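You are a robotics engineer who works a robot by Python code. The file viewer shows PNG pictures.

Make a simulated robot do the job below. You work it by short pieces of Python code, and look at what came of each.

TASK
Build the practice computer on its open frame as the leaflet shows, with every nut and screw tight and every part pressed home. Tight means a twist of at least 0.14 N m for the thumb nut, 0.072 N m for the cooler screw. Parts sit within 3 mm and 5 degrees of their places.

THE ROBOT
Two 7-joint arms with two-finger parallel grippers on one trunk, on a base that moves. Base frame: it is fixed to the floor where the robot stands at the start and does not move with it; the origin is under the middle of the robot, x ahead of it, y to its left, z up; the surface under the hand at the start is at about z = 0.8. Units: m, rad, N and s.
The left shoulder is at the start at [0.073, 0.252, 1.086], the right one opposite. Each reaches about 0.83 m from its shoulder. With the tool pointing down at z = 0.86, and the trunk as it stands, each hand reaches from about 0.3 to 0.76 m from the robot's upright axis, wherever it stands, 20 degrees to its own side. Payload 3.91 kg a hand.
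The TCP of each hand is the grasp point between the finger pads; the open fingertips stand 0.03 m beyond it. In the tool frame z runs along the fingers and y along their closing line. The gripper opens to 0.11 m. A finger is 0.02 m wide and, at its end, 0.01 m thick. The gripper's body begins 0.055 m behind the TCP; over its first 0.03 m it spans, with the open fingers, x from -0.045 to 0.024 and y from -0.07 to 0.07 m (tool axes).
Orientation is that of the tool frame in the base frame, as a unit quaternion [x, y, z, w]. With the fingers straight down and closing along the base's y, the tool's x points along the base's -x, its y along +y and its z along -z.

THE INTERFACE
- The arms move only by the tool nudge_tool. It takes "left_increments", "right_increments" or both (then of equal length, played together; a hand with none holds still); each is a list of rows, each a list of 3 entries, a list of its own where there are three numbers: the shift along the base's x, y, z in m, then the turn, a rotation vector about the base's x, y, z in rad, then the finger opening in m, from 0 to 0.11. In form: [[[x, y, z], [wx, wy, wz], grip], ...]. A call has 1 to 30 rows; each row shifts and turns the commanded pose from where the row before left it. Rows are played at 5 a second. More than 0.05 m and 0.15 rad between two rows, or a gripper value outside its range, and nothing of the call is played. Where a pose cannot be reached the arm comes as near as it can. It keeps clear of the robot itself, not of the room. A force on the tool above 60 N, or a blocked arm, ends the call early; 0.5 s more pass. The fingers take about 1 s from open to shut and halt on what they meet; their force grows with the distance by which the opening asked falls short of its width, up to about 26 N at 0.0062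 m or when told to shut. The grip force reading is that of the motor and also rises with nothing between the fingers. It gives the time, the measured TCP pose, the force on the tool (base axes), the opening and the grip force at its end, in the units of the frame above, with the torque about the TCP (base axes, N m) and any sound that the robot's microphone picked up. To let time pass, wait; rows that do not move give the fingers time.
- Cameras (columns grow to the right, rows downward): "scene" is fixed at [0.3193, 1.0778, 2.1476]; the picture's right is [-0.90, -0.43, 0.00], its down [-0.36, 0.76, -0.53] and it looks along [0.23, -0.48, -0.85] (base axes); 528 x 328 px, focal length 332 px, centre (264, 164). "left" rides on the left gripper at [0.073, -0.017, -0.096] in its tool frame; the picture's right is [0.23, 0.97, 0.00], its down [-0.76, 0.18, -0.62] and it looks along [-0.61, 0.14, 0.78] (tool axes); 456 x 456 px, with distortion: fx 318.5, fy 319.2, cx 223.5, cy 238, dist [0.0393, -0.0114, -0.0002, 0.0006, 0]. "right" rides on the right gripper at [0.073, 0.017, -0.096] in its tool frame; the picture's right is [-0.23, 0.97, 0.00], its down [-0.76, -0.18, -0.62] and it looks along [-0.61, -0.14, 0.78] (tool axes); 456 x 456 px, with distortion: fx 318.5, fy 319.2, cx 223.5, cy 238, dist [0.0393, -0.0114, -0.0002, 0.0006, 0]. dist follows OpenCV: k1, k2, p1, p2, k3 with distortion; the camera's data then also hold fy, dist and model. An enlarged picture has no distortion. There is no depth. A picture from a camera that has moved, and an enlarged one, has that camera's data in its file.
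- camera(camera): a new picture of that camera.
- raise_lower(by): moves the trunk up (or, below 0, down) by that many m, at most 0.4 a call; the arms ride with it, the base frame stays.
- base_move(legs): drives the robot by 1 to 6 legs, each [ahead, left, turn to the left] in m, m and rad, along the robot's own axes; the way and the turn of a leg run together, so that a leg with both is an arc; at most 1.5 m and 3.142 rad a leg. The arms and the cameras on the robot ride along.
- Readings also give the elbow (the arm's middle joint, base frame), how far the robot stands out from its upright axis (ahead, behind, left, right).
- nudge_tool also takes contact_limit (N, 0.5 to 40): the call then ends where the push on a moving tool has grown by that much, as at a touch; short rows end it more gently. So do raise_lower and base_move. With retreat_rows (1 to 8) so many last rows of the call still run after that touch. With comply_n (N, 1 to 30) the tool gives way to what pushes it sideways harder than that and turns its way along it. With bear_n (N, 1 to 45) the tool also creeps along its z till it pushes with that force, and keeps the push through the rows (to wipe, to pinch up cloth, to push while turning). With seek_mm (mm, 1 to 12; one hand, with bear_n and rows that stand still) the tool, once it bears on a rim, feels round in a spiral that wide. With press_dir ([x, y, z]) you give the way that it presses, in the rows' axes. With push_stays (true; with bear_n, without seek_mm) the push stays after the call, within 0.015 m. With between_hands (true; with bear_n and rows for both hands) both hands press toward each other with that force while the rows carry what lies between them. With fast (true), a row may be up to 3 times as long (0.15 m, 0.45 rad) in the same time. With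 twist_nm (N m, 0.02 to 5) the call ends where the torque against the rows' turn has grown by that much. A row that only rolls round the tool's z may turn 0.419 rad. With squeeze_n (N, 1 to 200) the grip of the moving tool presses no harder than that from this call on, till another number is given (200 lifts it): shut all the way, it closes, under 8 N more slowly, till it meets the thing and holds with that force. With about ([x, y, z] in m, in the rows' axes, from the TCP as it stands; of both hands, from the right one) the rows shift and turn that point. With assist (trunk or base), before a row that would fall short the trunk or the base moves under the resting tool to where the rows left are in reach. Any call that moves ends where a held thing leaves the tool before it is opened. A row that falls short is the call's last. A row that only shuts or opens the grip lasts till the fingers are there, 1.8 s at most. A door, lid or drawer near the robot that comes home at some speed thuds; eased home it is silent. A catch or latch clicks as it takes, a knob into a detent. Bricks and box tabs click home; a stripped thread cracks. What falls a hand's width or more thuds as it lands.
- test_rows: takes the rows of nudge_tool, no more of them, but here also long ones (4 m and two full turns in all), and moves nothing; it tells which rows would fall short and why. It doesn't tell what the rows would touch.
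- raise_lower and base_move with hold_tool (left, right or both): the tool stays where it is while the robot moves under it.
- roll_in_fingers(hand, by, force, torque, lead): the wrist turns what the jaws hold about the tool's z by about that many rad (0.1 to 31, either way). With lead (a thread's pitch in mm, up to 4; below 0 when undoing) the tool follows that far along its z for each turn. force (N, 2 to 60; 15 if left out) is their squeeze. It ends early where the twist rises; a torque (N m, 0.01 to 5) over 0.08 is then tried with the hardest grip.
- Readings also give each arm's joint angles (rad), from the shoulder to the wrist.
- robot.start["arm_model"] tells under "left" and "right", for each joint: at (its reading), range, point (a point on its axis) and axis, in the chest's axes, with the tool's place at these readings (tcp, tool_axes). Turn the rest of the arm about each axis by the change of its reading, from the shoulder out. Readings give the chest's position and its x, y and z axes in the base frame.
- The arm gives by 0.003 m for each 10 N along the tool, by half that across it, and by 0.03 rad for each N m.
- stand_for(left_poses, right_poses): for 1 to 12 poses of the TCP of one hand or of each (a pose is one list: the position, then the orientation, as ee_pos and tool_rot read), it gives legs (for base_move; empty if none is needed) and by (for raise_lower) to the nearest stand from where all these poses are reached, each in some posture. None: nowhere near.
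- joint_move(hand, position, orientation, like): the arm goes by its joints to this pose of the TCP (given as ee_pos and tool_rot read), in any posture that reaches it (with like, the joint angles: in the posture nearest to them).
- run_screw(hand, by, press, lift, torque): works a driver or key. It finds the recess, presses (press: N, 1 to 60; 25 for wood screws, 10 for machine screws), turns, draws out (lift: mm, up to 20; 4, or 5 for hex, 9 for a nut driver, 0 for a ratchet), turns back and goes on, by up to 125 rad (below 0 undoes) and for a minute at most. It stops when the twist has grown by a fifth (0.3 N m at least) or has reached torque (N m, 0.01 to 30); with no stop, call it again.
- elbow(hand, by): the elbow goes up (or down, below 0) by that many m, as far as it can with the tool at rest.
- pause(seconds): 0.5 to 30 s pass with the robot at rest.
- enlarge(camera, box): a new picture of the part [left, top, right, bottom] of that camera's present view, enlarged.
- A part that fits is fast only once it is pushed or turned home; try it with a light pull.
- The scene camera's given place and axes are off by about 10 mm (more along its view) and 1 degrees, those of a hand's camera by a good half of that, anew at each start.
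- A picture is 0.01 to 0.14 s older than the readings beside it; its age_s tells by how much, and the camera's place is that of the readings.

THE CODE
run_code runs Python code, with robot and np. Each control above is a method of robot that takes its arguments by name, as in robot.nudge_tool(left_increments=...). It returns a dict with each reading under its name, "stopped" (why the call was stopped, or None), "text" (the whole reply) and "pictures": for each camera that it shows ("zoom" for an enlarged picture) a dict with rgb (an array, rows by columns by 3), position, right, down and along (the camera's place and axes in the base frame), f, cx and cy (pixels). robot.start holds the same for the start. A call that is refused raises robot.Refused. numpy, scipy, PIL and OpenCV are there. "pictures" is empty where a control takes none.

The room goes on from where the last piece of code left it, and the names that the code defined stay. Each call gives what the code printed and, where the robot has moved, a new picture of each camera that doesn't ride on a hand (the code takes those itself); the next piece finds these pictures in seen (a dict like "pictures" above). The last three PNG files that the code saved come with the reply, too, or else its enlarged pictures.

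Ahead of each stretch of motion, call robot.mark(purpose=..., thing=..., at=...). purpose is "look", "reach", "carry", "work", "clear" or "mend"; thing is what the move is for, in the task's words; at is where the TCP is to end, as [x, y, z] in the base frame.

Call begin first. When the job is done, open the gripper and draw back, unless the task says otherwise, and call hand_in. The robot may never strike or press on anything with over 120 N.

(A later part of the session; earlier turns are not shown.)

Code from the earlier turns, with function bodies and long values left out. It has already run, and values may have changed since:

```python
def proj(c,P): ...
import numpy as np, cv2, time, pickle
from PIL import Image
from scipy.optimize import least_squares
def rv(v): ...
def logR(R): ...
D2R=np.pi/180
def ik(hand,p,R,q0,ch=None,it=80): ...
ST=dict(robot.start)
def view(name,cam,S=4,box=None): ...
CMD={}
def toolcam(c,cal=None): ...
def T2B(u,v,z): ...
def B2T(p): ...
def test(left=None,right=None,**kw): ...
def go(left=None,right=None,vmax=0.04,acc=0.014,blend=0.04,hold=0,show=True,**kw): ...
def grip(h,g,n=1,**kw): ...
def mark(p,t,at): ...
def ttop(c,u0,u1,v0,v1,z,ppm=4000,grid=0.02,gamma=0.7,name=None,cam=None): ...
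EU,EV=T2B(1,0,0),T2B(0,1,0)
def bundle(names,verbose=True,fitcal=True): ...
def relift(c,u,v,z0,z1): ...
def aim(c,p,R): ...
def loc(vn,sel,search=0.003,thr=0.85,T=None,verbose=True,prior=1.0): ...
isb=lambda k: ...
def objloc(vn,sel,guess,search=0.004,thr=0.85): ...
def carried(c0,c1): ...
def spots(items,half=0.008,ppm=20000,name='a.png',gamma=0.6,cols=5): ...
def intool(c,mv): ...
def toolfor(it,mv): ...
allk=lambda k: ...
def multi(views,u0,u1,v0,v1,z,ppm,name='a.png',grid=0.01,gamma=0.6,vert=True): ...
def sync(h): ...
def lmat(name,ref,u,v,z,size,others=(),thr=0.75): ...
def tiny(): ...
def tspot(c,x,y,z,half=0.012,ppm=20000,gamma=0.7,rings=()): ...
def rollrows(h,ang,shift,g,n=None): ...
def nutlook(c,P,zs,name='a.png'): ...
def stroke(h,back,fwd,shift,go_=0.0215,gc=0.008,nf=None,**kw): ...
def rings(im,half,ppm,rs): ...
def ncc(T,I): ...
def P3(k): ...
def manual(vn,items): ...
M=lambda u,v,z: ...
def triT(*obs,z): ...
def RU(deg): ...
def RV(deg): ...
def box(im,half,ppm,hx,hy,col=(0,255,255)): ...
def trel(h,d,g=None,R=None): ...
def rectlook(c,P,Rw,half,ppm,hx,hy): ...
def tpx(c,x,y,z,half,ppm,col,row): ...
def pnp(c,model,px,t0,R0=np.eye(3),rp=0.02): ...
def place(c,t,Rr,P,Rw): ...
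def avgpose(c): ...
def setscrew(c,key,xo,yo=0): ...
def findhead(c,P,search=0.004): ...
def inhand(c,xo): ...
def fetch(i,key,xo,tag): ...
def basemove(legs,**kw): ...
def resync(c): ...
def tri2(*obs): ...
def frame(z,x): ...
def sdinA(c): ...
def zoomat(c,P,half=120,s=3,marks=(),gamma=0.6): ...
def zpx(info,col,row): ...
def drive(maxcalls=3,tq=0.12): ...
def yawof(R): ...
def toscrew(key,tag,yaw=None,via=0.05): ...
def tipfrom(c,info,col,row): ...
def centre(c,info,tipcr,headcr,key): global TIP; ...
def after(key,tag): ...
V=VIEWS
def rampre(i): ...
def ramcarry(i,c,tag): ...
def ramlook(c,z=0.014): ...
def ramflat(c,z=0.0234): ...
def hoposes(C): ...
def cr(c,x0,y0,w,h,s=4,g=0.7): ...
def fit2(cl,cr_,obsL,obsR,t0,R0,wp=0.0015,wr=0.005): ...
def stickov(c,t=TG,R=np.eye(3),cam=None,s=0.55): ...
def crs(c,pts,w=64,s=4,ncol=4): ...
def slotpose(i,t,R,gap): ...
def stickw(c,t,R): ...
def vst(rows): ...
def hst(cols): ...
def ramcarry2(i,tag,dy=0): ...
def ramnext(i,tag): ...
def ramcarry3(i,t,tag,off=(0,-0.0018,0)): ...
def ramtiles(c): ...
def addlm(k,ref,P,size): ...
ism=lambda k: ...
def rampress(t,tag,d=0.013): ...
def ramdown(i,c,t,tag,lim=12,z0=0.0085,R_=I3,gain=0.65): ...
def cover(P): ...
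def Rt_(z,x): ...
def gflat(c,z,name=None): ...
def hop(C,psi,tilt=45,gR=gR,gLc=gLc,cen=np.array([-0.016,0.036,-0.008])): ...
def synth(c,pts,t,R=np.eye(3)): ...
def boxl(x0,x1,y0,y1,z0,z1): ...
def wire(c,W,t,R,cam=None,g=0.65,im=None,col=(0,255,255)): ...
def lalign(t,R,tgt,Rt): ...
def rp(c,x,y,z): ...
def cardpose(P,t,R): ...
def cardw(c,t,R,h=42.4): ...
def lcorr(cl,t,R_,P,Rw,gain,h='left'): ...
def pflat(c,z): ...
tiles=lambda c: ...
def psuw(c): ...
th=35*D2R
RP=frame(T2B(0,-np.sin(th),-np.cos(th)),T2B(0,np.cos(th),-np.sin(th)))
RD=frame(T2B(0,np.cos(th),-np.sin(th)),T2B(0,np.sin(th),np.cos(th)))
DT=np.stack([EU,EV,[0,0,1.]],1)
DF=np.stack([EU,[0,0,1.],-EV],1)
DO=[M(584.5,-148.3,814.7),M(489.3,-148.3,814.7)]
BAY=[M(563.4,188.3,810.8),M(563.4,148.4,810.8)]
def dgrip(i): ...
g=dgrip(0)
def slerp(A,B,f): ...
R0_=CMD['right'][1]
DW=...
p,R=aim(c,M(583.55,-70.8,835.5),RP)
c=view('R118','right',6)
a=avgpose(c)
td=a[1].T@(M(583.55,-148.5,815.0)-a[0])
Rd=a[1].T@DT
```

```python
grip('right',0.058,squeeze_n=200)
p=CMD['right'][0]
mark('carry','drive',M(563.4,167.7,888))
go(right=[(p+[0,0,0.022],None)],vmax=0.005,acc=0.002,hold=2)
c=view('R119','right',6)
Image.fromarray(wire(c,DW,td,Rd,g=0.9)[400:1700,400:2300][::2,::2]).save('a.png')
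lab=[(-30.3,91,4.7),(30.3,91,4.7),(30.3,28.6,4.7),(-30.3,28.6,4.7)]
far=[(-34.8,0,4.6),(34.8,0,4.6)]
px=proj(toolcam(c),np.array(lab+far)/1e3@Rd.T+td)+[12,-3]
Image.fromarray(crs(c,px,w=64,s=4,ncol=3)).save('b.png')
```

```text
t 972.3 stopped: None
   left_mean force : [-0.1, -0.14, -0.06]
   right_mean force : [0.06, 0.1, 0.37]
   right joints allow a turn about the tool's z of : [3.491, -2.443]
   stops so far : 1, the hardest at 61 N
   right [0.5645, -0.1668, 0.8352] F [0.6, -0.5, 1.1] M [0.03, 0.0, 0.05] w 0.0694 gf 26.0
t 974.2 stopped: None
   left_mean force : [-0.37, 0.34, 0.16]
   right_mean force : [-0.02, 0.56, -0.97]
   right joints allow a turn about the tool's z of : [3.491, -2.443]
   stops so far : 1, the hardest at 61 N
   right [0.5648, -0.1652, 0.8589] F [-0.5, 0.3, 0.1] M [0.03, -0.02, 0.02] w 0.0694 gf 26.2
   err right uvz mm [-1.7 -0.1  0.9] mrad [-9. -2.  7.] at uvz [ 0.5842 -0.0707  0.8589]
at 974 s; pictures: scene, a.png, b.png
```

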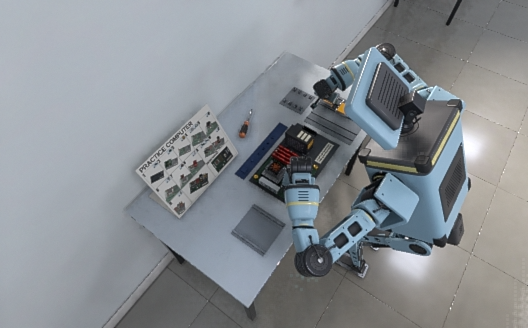

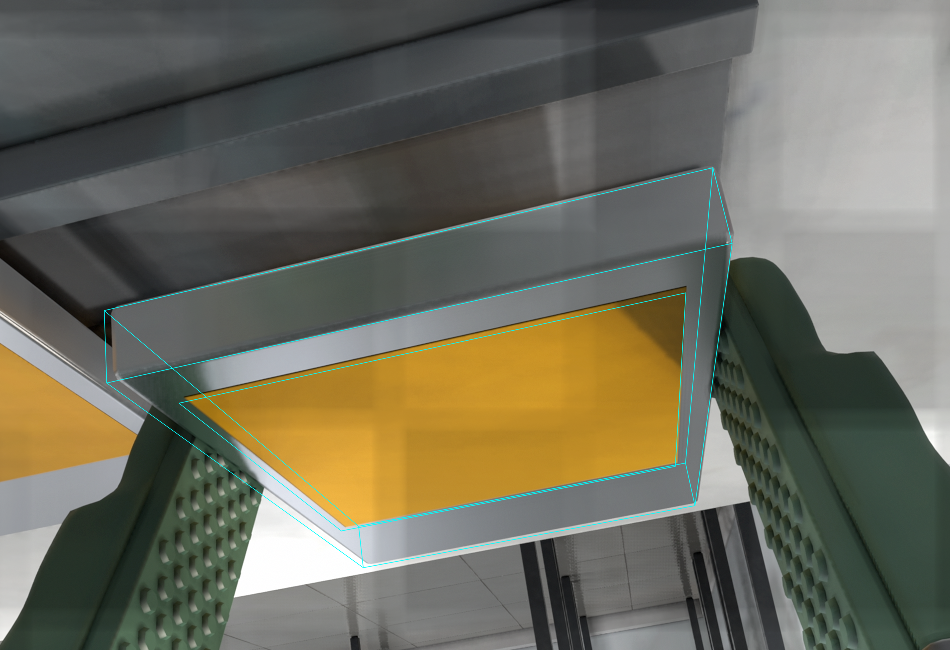

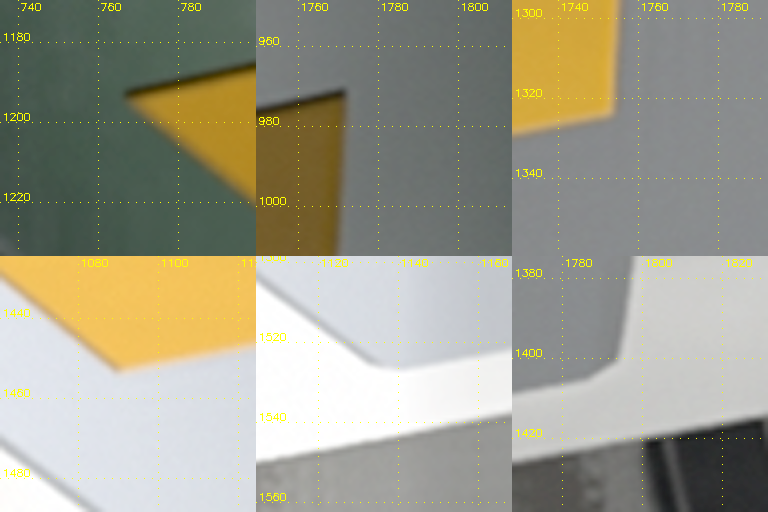

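```python
LAB=np.array([(-30.2,91.5,4.7),(30.2,91.5,4.7),(30.2,28.9,4.7),(-30.2,28.9,4.7)])
DW=boxl(-34.9,34.9,0,99.1,-4.6,4.6)+[(tuple(LAB[i]),tuple(LAB[(i+1)%4])) for i in range(4)]
def labcorners(c,t,R):
    "corners of the yellow label by line fits"
    tc=toolcam(c);q=proj(tc,LAB/1e3@R.T+t);im=c['rgb'].astype(np.float32);yl=(im[...,0]-im[...,2])/(im.sum(2)+30)
    lines=[]
    for i in range(4):
        a,b=q[i],q[(i+1)%4];d=(b-a)/np.linalg.norm(b-a);n=np.array([-d[1],d[0]]);pts=[]
        if n@(q.mean(0)-a)<0:n=-n
        for s in np.linspace(0.15,0.85,40):
            o=a+(b-a)*s;k=np.arange(-40,40,0.5);P=(o+k[:,None]*n).astype(np.float32)
            v=cv2.remap(yl,P[None,:,0],P[None,:,1],cv2.INTER_LINEAR)[0];lo,hi=np.median(v[:15]),np.median(v[-15:])
            if hi-lo<0.1: continue
            j=np.argmax(v>(lo+hi)/2);pts.append(P[j])
        vx,vy,x0,y0=cv2.fitLine(np.array(pts),cv2.DIST_HUBER,0,0.01,0.01).ravel();lines.append(np.cross([x0,y0,1],[x0+vx,y0+vy,1]))
    out=[]
    for i in range(4):
        x=np.cross(lines[i-1].astype(float),lines[i].astype(float));out.append(x[:2]/x[2])
    return np.array(out)
def dfit(c,t0,R0):
    U=labcorners(c,t0,R0);tc=toolcam(c)
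    def res(d):
        R=rv(d[3:])@R0
        return np.r_[(proj(tc,LAB/1e3@R.T+t0+d[:3])-U).ravel()/0.7,d[3]/0.004,d[5]/0.004,d[4]/0.03]
    s=least_squares(res,np.zeros(6),x_scale=1e-3);t=t0+s.x[:3];R=rv(s.x[3:])@R0
    print('px',U.round(1).tolist(),'res',s.fun.round(1),'t',(t*1e3).round(2),'rot vs nominal',(logR(R@(RP.T@DT).T)*1e3).round(1));return t,R
td,Rd=dfit(c,td,RP.T@DT)
Image.fromarray(wire(c,DW,td,Rd,g=0.9)[600:1700,500:2000]).save('a.png')
def dpose(P): Rt=DF@Rd.T;return P-Rt@td,Rt
f,Rf=dpose(BAY[0]+[0,0,0.0272+0.008])
p=CMD['right'][0]
path=[(p+T2B(0,0.005,0.05),None),(f+T2B(0,-0.05,0.018),Rf),(f+[0,0,0.008],Rf),(f,Rf)]
print(B2T(f)*1e3);test(right=path)
# lowest corner of the drive along the way
for s in np.linspace(0,1,6):
    P=path[0][0]+(path[1][0]-path[0][0])*s;R=slerp(CMD['right'][1],Rf,s);print((B2T(P+R@td)*1e3).round(0),(B2T(P+R@(td+Rd@[0,0.099,0]))*1e3).round(0))
```

```text
px [[765.8, 1193.7], [1771.2, 971.5], [1753.7, 1324.0], [1090.8, 1452.5]] res [-0.  -0.5 -0.1  0.5  0.4 -0.4 -0.2  0.3  1.3 -1.1  0. ] t [-51.77   0.02  60.65] rot vs nominal [ 5.1  0.4 -4.3]
[563.2882 168.3431 923.207 ]
17 rows: every row is in reach
[ 586. -143.  887.] [586. -44. 888.]
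[581. -96. 871.] [582.  -2. 903.]
[577. -42. 859.] [577.  37. 918.]
[572.  16. 854.] [572.  74. 934.]
[568.  77. 855.] [568. 107. 949.]
[563. 138. 864.] [563. 138. 963.]
at 974 s; pictures: scene, a.png
```

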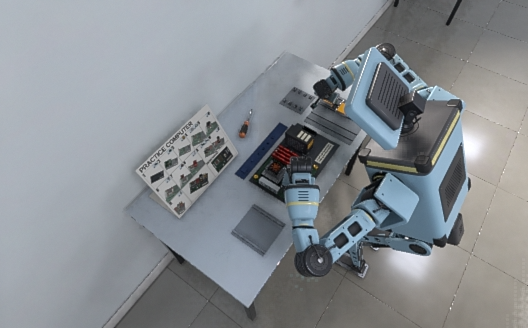

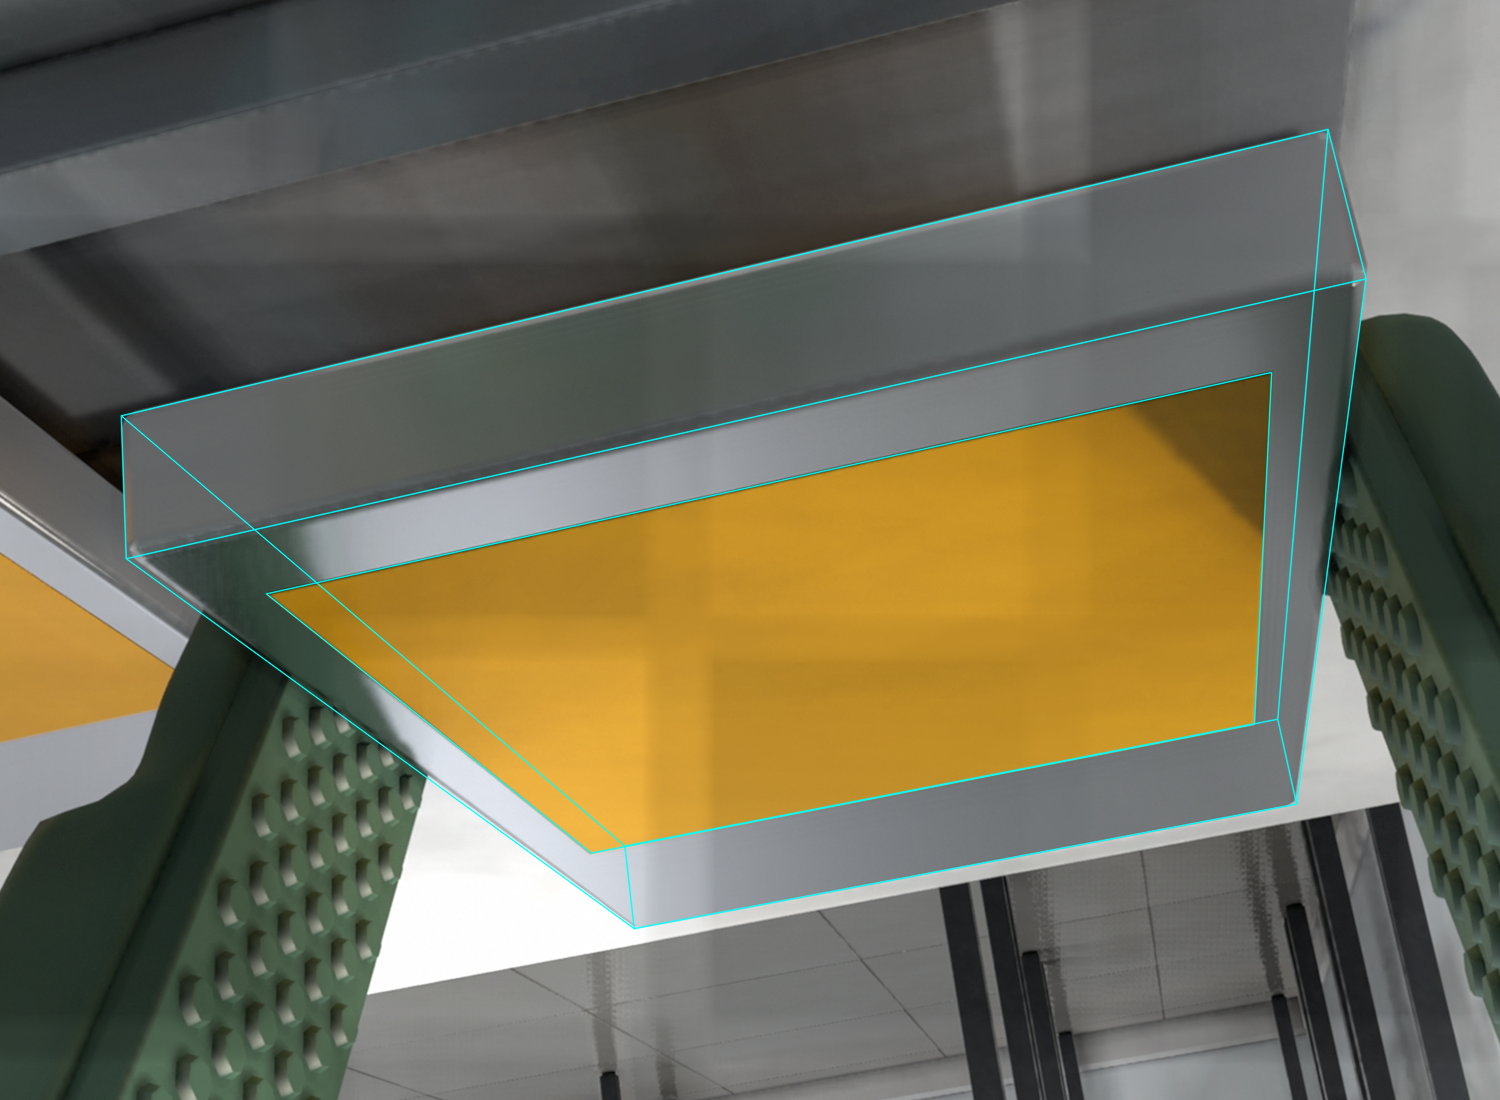

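```python
path=[(p+T2B(0,0.005,0.045),None),(f+T2B(0,-0.05,0.016),Rf),(f+T2B(0.001,0,0.008),Rf),(f+T2B(0.001,0,0),Rf)]
go(right=path,vmax=0.024,acc=0.005,blend=0.02)
c=view('R120','right',6);c['pose']=avgpose(c)
td,Rd=dfit(c,td,Rd)
def drw(c):
    p,Rt=c['pose']
    for q in[(35,0,0),(0,0,0),(-35,0,0),(0,99,0)]: print(q,(B2T(p+Rt@(td+Rd@np.array(q)/1e3))*1e3).round(2))
drw(c)
Image.fromarray((255*(c['rgb'][::2,::2]/255.)**0.5).astype(np.uint8)).save('b.png')
Image.fromarray(hst([ttop(v,0.515,0.612,0.135,0.205,0.838,8000,0.005,0.4) for v in(c,V['R61'])])).save('a.png')
```

```text
t 980.4 stopped: None
   right joints allow a turn about the tool's z of : [5.061, -2.269]
   stops so far : 1, the hardest at 61 N
   right [0.5827, 0.0756, 0.9231] F [0.9, 0.9, -1.5] M [-0.03, 0.04, 0.04] w 0.0694 gf 25.9
   err right uvz mm [-1.8  1.4 -0.1] mrad [ -6. -11.  -0.] at uvz [0.5625 0.1698 0.9231]
px [[765.7, 1193.0], [1772.2, 970.8], [1753.3, 1323.8], [1090.6, 1452.7]] res [ 0.2 -0.2 -0.2  0.2  0.6 -0.3 -0.5  0.3  0.3  0.1 -0. ] t [-51.73  -0.03  60.58] rot vs nominal [ 6.4  0.  -3.8]
(35, 0, 0) [598.64 188.12 845.17]
(0, 0, 0) [563.64 188.09 844.85]
(-35, 0, 0) [528.64 188.07 844.53]
(0, 99, 0) [562.73 188.68 943.85]
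at 980 s; pictures: scene, b.png, a.png
```

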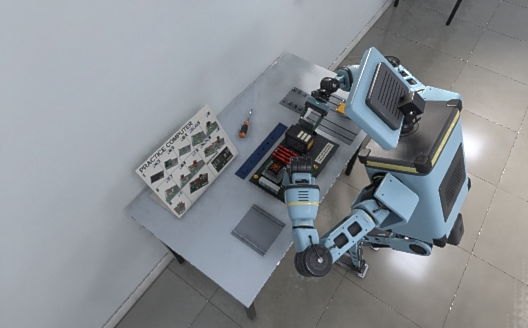

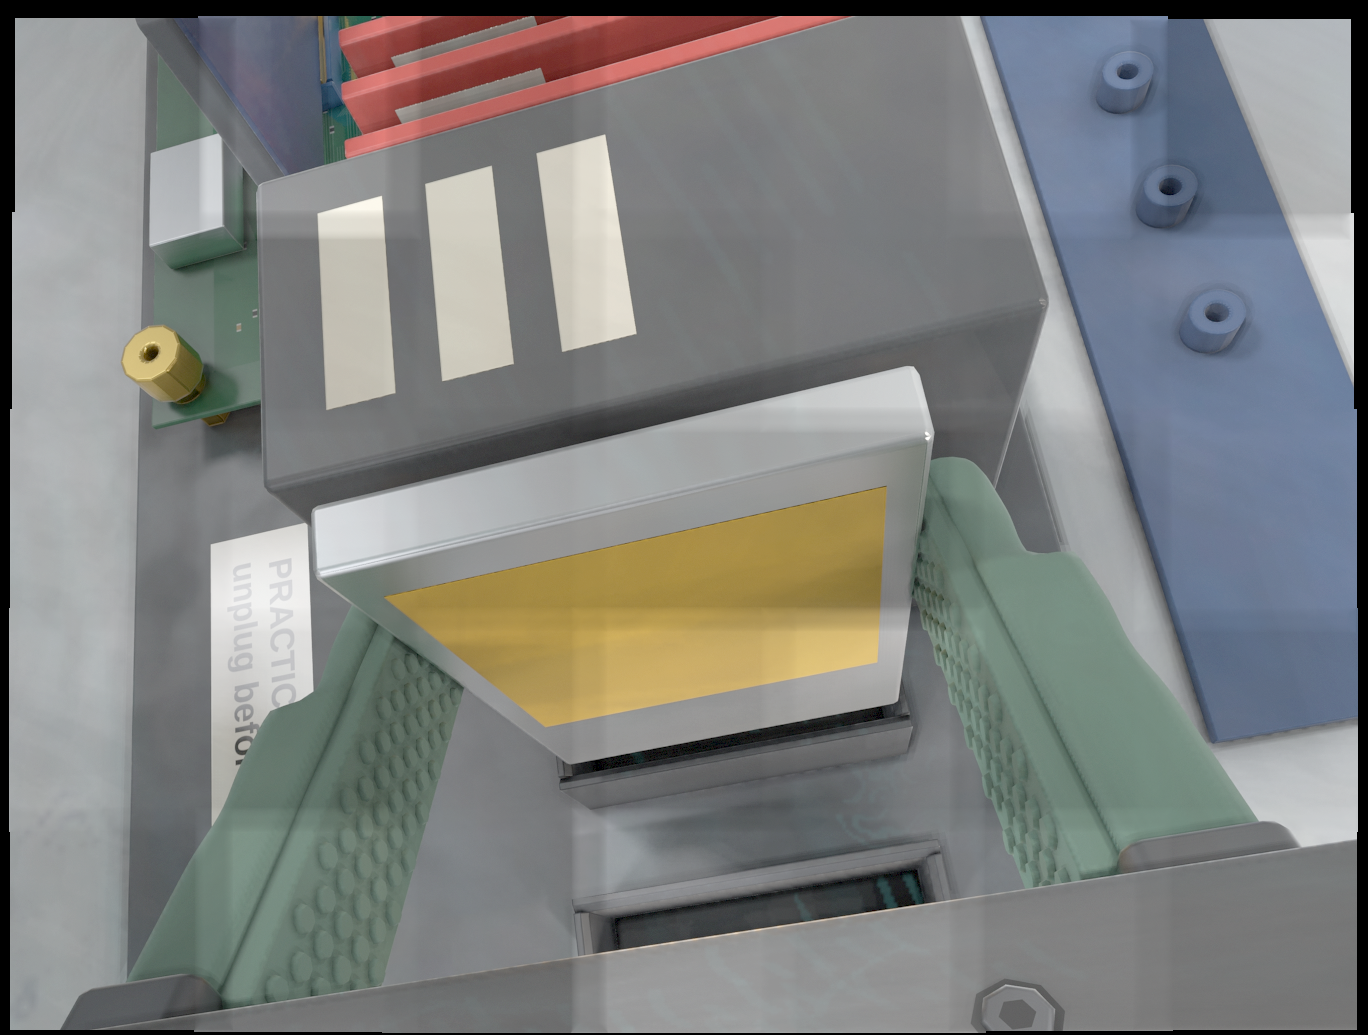

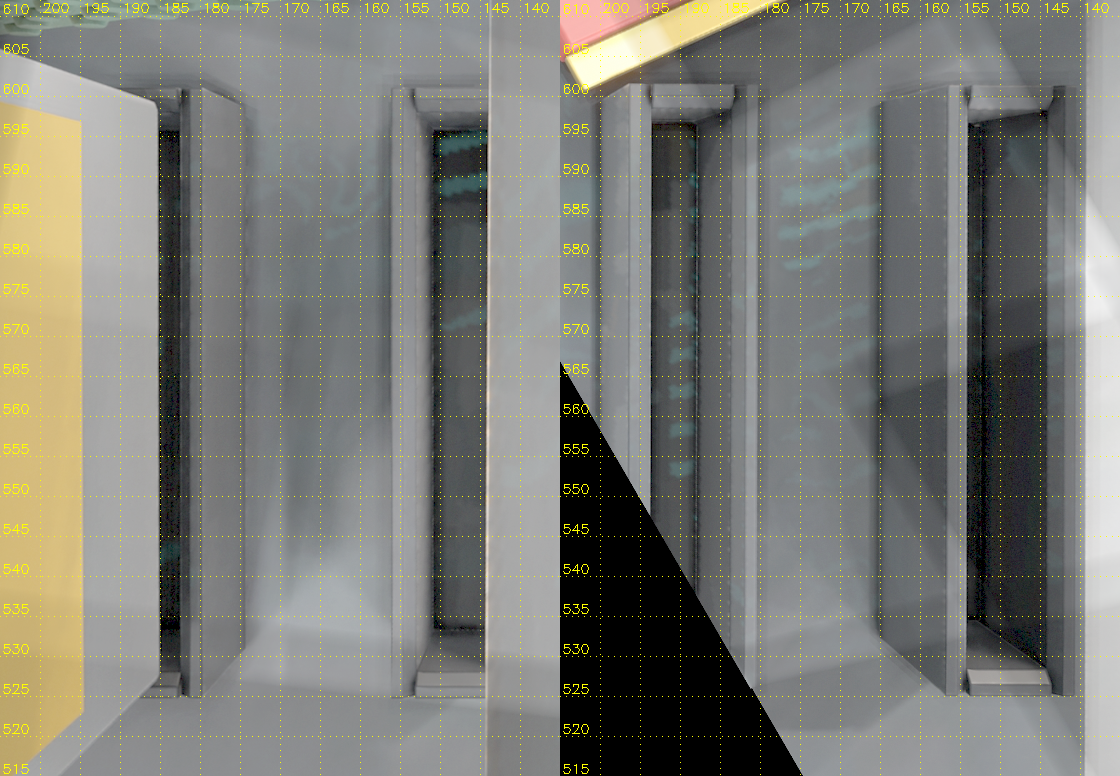

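```python
isp=lambda k:ism(k) or (k[0]=='p' and k[1:].isdigit())
n=loc('R120',isp,thr=0.75)
if n<4: a=avgpose(c);c['pose']=(a[0]+T2B(0.0002,0.00045,0),a[1])
drw(c)
Image.fromarray(ttop(c,0.495,0.635,0.21,0.29,0.9097,6000,0.01,0.5)).save('b.png')
p,R=lcorr(c,td,Rd,BAY[0]+[0,0,0.0272+0.002],DF,0.8,'right')
go(right=[(p,R)],vmax=0.002,acc=0.001,contact_limit=4,show=False);print(LAST['stopped'])
c=view('R121','right',6);loc('R121',isp,thr=0.75);drw(c)
Image.fromarray(hst([ttop(v,0.515,0.612,0.135,0.205,0.838,8000,0.005,0.4) for v in(c,V['R61'])])).save('a.png')
```

```text
R120 n 16 med 0.57 out 0 vs reading [ 1.7 -0.2  0.5  2.5 -0.6  2.7] | uvz [564.5  168.72 922.61] true-cmd [ 0.22  0.37 -0.6 ] [ -3.1 -10.6   2.6]
(35, 0, 0) [600.33 188.52 845.75]
(0, 0, 0) [565.33 188.41 845.42]
(-35, 0, 0) [530.33 188.29 845.09]
(0, 99, 0) [564.39 188.74 944.42]
None
R121 n 14 med 0.53 out 0 vs reading [ 1.9 -0.1  0.7  3.  -0.9  1.6] | uvz [563.55 168.67 917.21] true-cmd [ 0.14  0.67 -0.51] [-4.1 -6.7  6.2]
(35, 0, 0) [598.34 188.67 839.93]
(0, 0, 0) [563.34 188.54 840.07]
(-35, 0, 0) [528.34 188.41 840.2 ]
(0, 99, 0) [563.72 188.64 939.07]
at 982 s; pictures: scene, b.png, a.png
```

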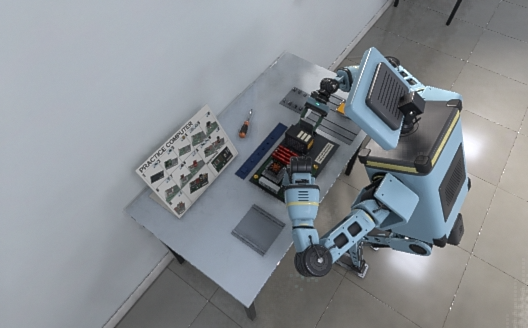

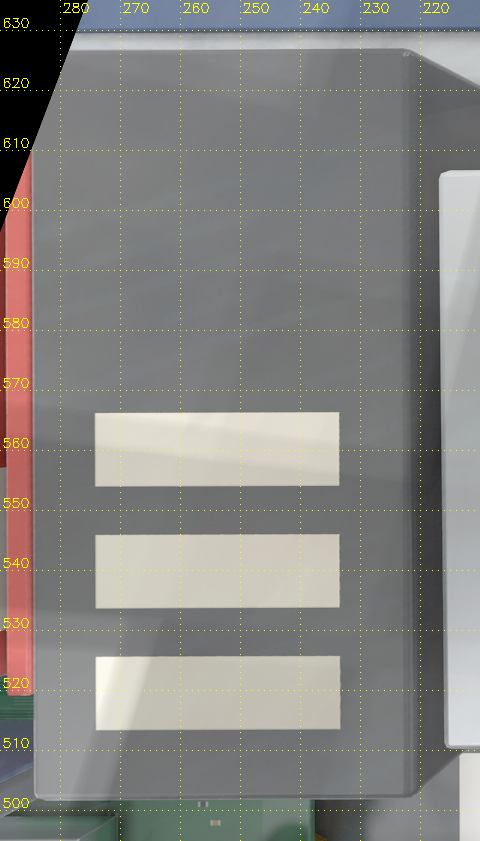

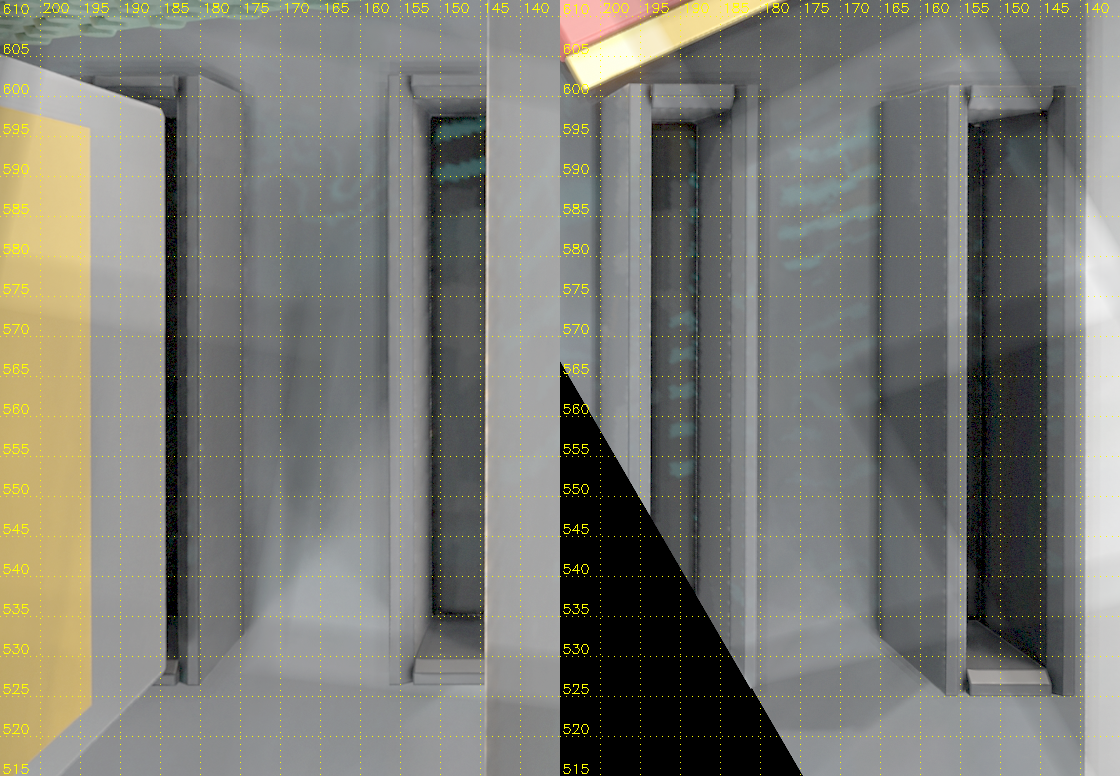

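```python
p,R=lcorr(c,td,Rd,M(564.6,188.2,838+1.2),DF,0.8,'right')
mark('work','drive',p-[0,0,0.028])
go(right=[(p,R),(p-[0,0,0.036],R)],vmax=0.002,acc=0.001,blend=0.0005,contact_limit=10)
c=view('R122','right',6);c['pose']=avgpose(c);td,Rd=dfit(c,td,Rd);drw(c)
Image.fromarray(hst([ttop(v,0.515,0.612,0.135,0.205,0.838,8000,0.005,0.4) for v in(c,)])).save('a.png')
```

```text
t 985.6 stopped: stopped in row 17 (right hand): the force on the tool changed by as much as was asked; the commanded pose now lies on the row's line, as far along as the tool got
   right joints allow a turn about the tool's z of : [5.061, -2.269]
   heard : snap
   stops so far : 1, the hardest at 61 N
   stopped in row 17 (right hand) : the force on the tool changed by as much as was asked; the commanded pose now lies on the row's line, as far along as the tool got
   right [0.5832, 0.0745, 0.8937] F [-0.1, 0.1, -0.1] M [0.12, -0.15, -0.02] w 0.0694 gf 26.6
   err right uvz mm [-0.8  1.1 12.9] mrad [-2. -6.  0.] at uvz [0.5632 0.1688 0.8937]
px [[765.4, 1191.4], [1772.2, 969.4], [1753.7, 1324.6], [1090.2, 1453.9]] res [ 0.1  0.  -0.1  0.   0.3 -0.  -0.3 -0.   0.1  0.1 -0.1] t [-51.81  -0.05  60.4 ] rot vs nominal [ 6.7 -2.8 -3.5]
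(35, 0, 0) [598.59 187.9  815.7 ]
(0, 0, 0) [563.6  188.17 815.76]
(-35, 0, 0) [528.6  188.43 815.82]
(0, 99, 0) [563.77 188.26 914.76]
at 986 s; pictures: scene, a.png
```

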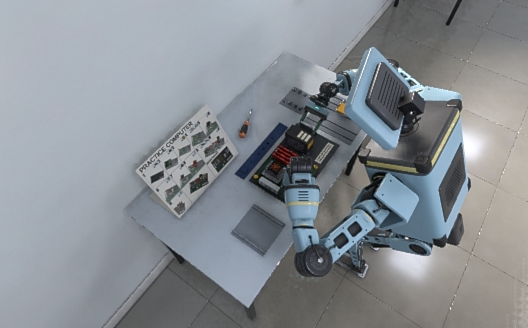

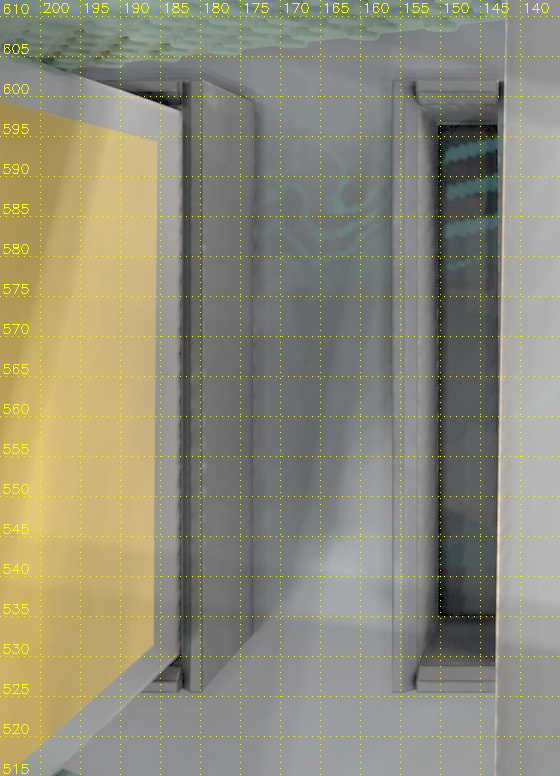

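```python
def presspull(h,d=0.007,u=0.003):
    p=CMD[h][0].copy();z0=ST[h+'_ee_pos'][2]
    go(**{h:[(p-[0,0,d],None)]},vmax=0.002,acc=0.001,hold=1,show=False);print('press',ST[h+'_wrist_force'],ST[h+'_ee_pos'][2]-z0,LAST['text'].count('snap'))
    p[2]=ST[h+'_ee_pos'][2]+u
    go(**{h:[(p,None)]},vmax=0.003,acc=0.002,hold=2,show=False);print('pull',ST[h+'_mean force'],ST[h+'_ee_pos'][2]-z0)
presspull('right')
c=view('R123','right',6);c['pose']=avgpose(c);td,Rd=dfit(c,td,Rd);drw(c)
Image.fromarray(hst([ttop(v,0.515,0.612,0.135,0.205,0.838,8000,0.005,0.4) for v in(c,)])).save('a.png')
```

```text
press [1.5, 0.0, 12.3] 0.0 0
pull [2.64, 1.5, -5.39] 9.999999999998899e-05
px [[765.9, 1192.8], [1772.7, 970.8], [1753.7, 1323.1], [1090.1, 1452.4]] res [ 0.  -0.  -0.   0.   0.1 -0.1 -0.1  0.1 -0.   0.   0.1] t [-51.66  -0.04  60.61] rot vs nominal [ 6.7  0.9 -3.5]
(35, 0, 0) [598.45 188.24 815.55]
(0, 0, 0) [563.45 188.52 815.59]
(-35, 0, 0) [528.45 188.81 815.64]
(0, 99, 0) [563.58 188.63 914.59]
at 989 s; pictures: scene, a.png
```

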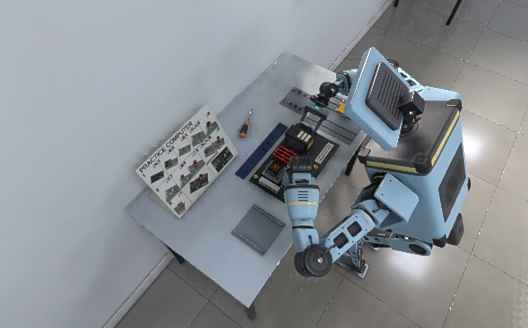

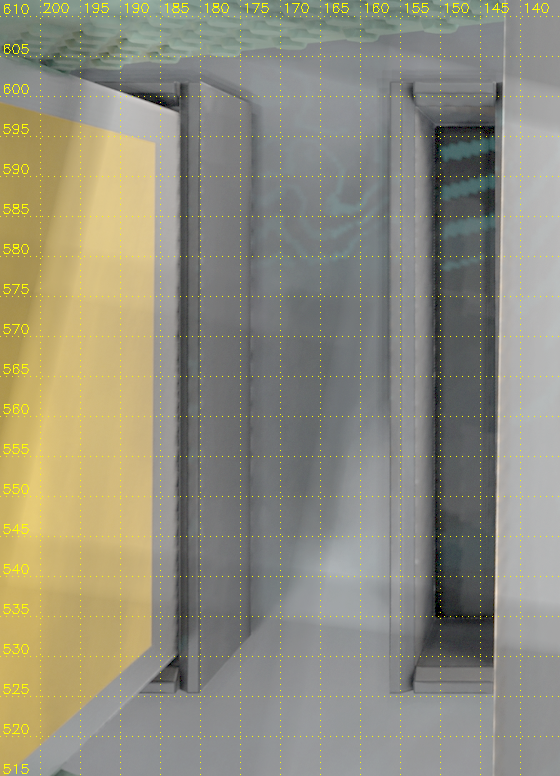

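```python
p=CMD['right'][0].copy();p[2]=ST['right_ee_pos'][2];Rn=CMD['right'][1]
mark('clear','drive',p-Rn[:,2]*0.045)
go(right=[(p,None,0.081)],vmax=0.003,hold=1,show=False)
DO[1]=M(488.6,-148.4,815.0)
g=M(488.6+1.2,-70.8,835.5)
mark('reach','drive',g)
go(right=[(p-Rn[:,2]*0.045,None,0.082),(g-RP[:,2]*0.035,RP,0.082)],vmax=0.035,acc=0.009,blend=0.02)
c=view('R124','right',6);c['pose']=a=avgpose(c)
t0=a[1].T@(DO[1]-a[0]);R0d=a[1].T@DT
t0,R0d=dfit(c,t0,R0d);print('drive at',B2T(a[0]+a[1]@t0)*1e3,B2T(logR(a[1]@R0d@DT.T))*1e3)
Image.fromarray(wire(c,DW,t0,R0d,g=0.9)[::2,::2]).save('a.png')
```

```text
t 993.7 stopped: None
   right joints allow a turn about the tool's z of : [3.142, -2.793]
   stops so far : 1, the hardest at 61 N
   right [0.4742, -0.13, 0.8639] F [0.0, 0.8, 0.3] M [-0.02, 0.0, -0.01] w 0.0807 gf 0.1
   err right uvz mm [-0.7 -0.1 -0.3] mrad [-4. -4.  8.] at uvz [ 0.4891 -0.0508  0.8639]
px [[869.6, 931.0], [1685.3, 743.2], [1690.9, 1116.0], [1115.6, 1232.1]] res [-0.3 -0.4  0.2  0.3 -0.4 -0.5  0.6  0.5 -0.   0.3 -0. ] t [-50.43  -0.61  95.47] rot vs nominal [7.1 5.3 5.7]
drive at [ 489.1496 -147.9094  814.582 ] [-0.8725 -0.7902 -1.1008]
at 994 s; pictures: scene, a.png
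```

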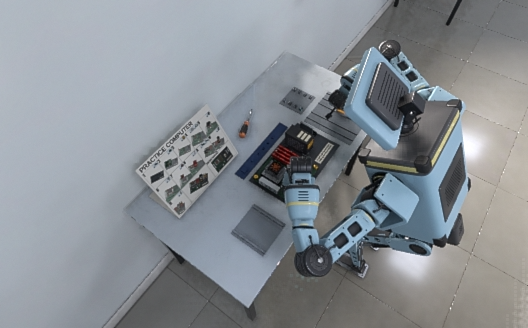

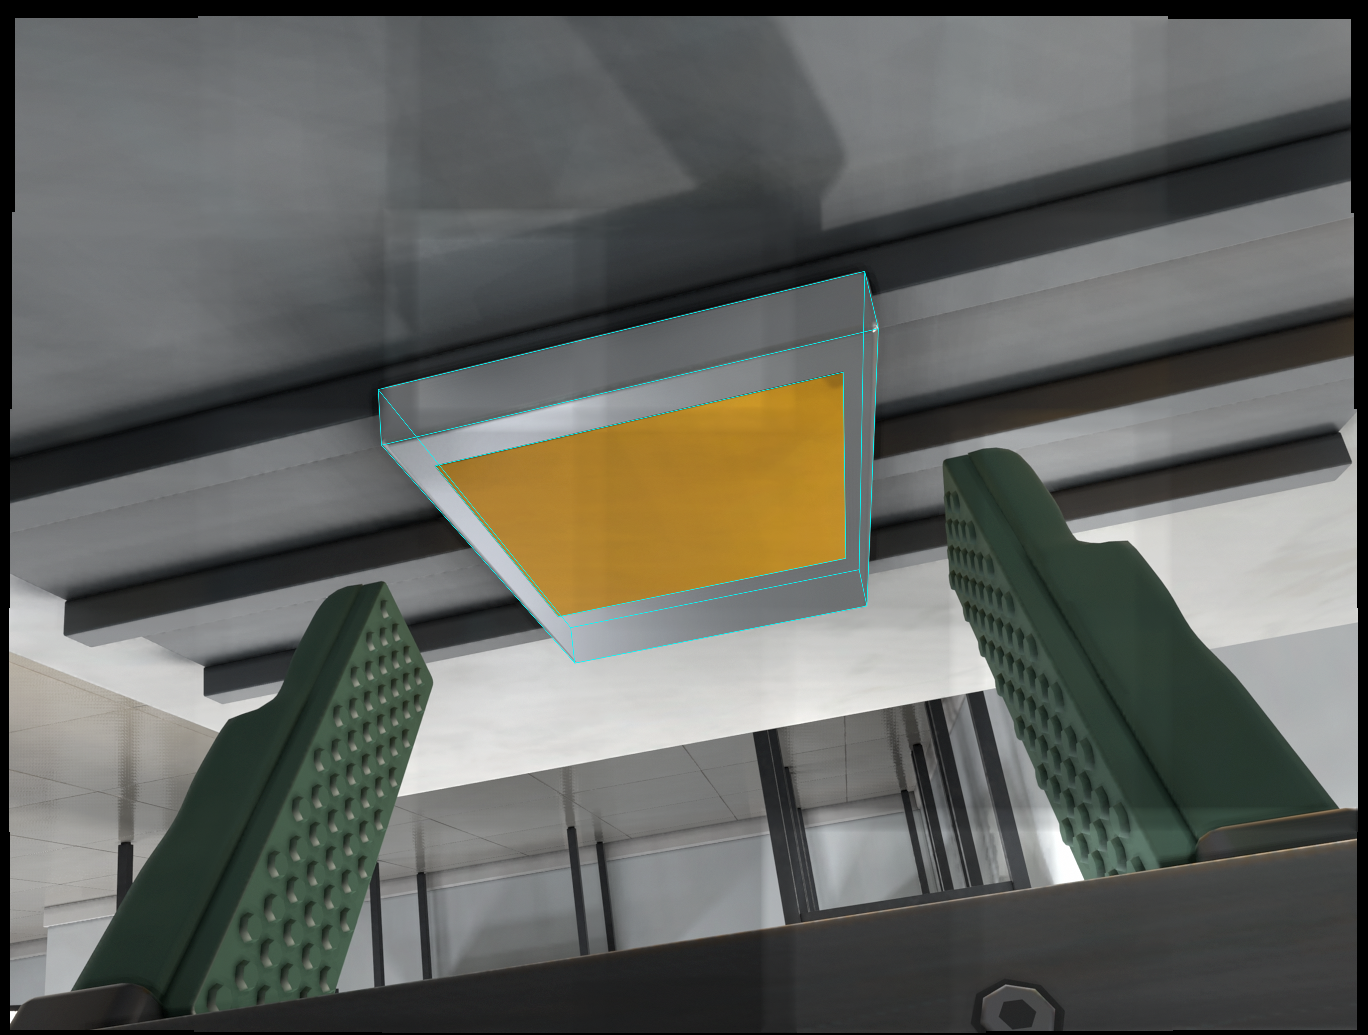

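```python
tdn=np.array([-0.0517,0,0.0610]);Rdn=RP.T@DT
p,R=lalign.__call__(t0,R0d,tdn,Rdn) if False else (None,None)
p0,R0_=CMD['right'];R=R0_@R0d@Rdn.T;p=p0+R0_@t0-R@tdn
go(right=[(p-R[:,2]*0.007,R,0.079)],vmax=0.012,acc=0.005,show=False)
go(right=[(p,R,0.078)],vmax=0.003,acc=0.002,contact_limit=4,show=False);print(LAST['stopped'])
c=view('R125','right',4);t1_,R1_=dfit(c,tdn,Rdn)
if abs(t1_[1])<0.002 and not LAST['stopped']:
    grip('right',0.058,squeeze_n=200,show=False)
    p=CMD['right'][0]
    mark('carry','drive',M(563.4,127.7,893))
    go(right=[(p+[0,0,0.022],None)],vmax=0.005,acc=0.002)
    c=view('R126','right',6);td,Rd=dfit(c,t1_,R1_)
    Image.fromarray(wire(c,DW,td,Rd,g=0.9)[400:1700,400:2300][::2,::2]).save('a.png')
```

```text
None
px [[516.2, 800.0], [1186.6, 656.5], [1171.9, 886.2], [728.6, 968.5]] res [-0.5 -0.5  0.2  0.5 -0.6 -0.5  1.   0.6  0.4  0.2  0.2] t [-52.05   0.21  60.78] rot vs nominal [1.7 5.8 0.8]
t 996.6 stopped: None
   left_mean force : [0.05, -0.23, -0.02]
   right_mean force : [0.79, -0.15, 0.21]
   right joints allow a turn about the tool's z of : [3.316, -2.793]
   stops so far : 1, the hardest at 61 N
   right [0.4704, -0.1501, 0.8346] F [0.6, 0.4, -0.7] M [0.05, 0.0, -0.03] w 0.0693 gf 25.5
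t 998.3 stopped: None
   right joints allow a turn about the tool's z of : [3.142, -2.793]
   stops so far : 1, the hardest at 61 N
   right [0.4722, -0.1497, 0.8585] F [0.4, 0.0, -0.7] M [0.04, 0.01, 0.0] w 0.0693 gf 26.3
   err right uvz mm [ 0.4 -1.   0.9] mrad [-11.  -4.   8.] at uvz [ 0.4903 -0.0706  0.8585]
px [[767.0, 1202.8], [1773.1, 987.1], [1755.4, 1330.8], [1091.2, 1454.6]] res [-0.2 -0.5  0.2  0.4 -0.4 -0.7  0.4  0.7 -0.6 -0.5 -0. ] t [-52.02   0.07  60.55] rot vs nominal [-0.6  5.6 -1.3]
at 998 s; pictures: scene, a.png
```

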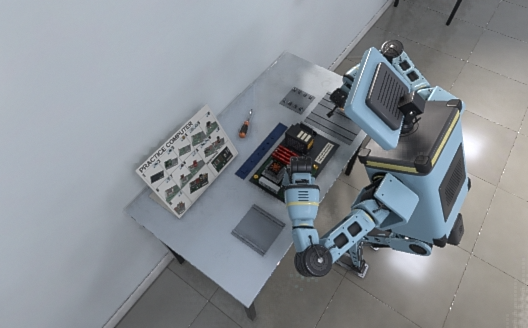

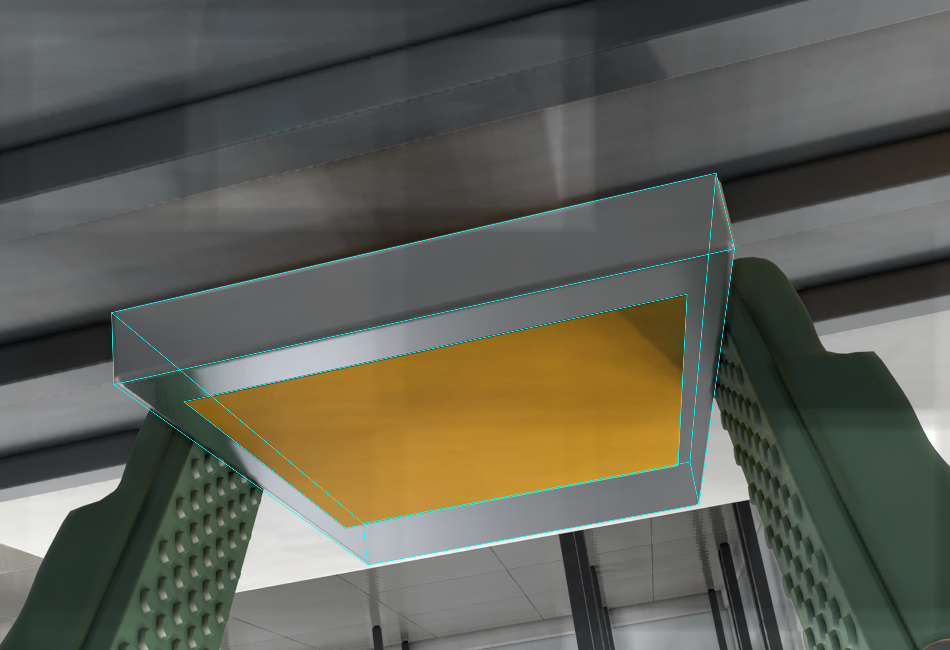

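```python
f,Rf=dpose(BAY[1]+[0,0,0.0272+0.007])
Rf=rv(T2B(0.004,0.008,0))@Rf;f=BAY[1]+[0,0,0.0272+0.008]-dpose(BAY[1])[1]@td+T2B(0.0003,-0.0005,0)
p=CMD['right'][0]
path=[(p+T2B(0,0.005,0.04),None),(f+T2B(-0.005,-0.04,0.018),Rf),(f+T2B(0,0,0.008),Rf),(f,Rf)]
for s in np.linspace(0,1,6):
    P=path[0][0]+(path[1][0]-path[0][0])*s;R=slerp(CMD['right'][1],Rf,s);print((B2T(P+R@td)*1e3).round(0),end=' ')
go(right=path,vmax=0.024,acc=0.005,blend=0.02)
c=view('R127','right',6);c['pose']=avgpose(c)
td,Rd=dfit(c,td,Rd);drw(c)
Image.fromarray((255*(c['rgb'][::2,::2]/255.)**0.5).astype(np.uint8)).save('b.png')
Image.fromarray(hst([ttop(v,0.515,0.612,0.125,0.195,0.838,8000,0.005,0.4) for v in(c,V['R61'])])).save('a.png')
```

```text
[ 489. -142.  877.] [ 503. -101.  863.] [517. -54. 854.] [531.  -2. 850.] [544.  53. 853.] [558. 108. 864.] t 1004.2 stopped: None
   right joints allow a turn about the tool's z of : [4.887, -2.269]
   stops so far : 1, the hardest at 61 N
   right [0.5767, 0.0362, 0.9224] F [-0.8, 0.3, -1.6] M [-0.01, 0.02, -0.02] w 0.0693 gf 25.8
   err right uvz mm [-0.7  1.3 -1.1] mrad [-5. -7.  2.] at uvz [0.563  0.1299 0.9224]
px [[766.1, 1201.7], [1774.1, 986.2], [1754.1, 1330.0], [1090.8, 1454.7]] res [ 0.2 -0.1 -0.2  0.2  0.6 -0.2 -0.5  0.2  0.3  0.2  0. ] t [-51.92  -0.02  60.5 ] rot vs nominal [ 0.7  5.8 -0.6]
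(35, 0, 0) [597.14 148.75 844.3 ]
(0, 0, 0) [562.14 148.67 844.41]
(-35, 0, 0) [527.14 148.59 844.52]
(0, 99, 0) [562.45 148.78 943.41]
at 1004 s; pictures: scene, b.png, a.png
```

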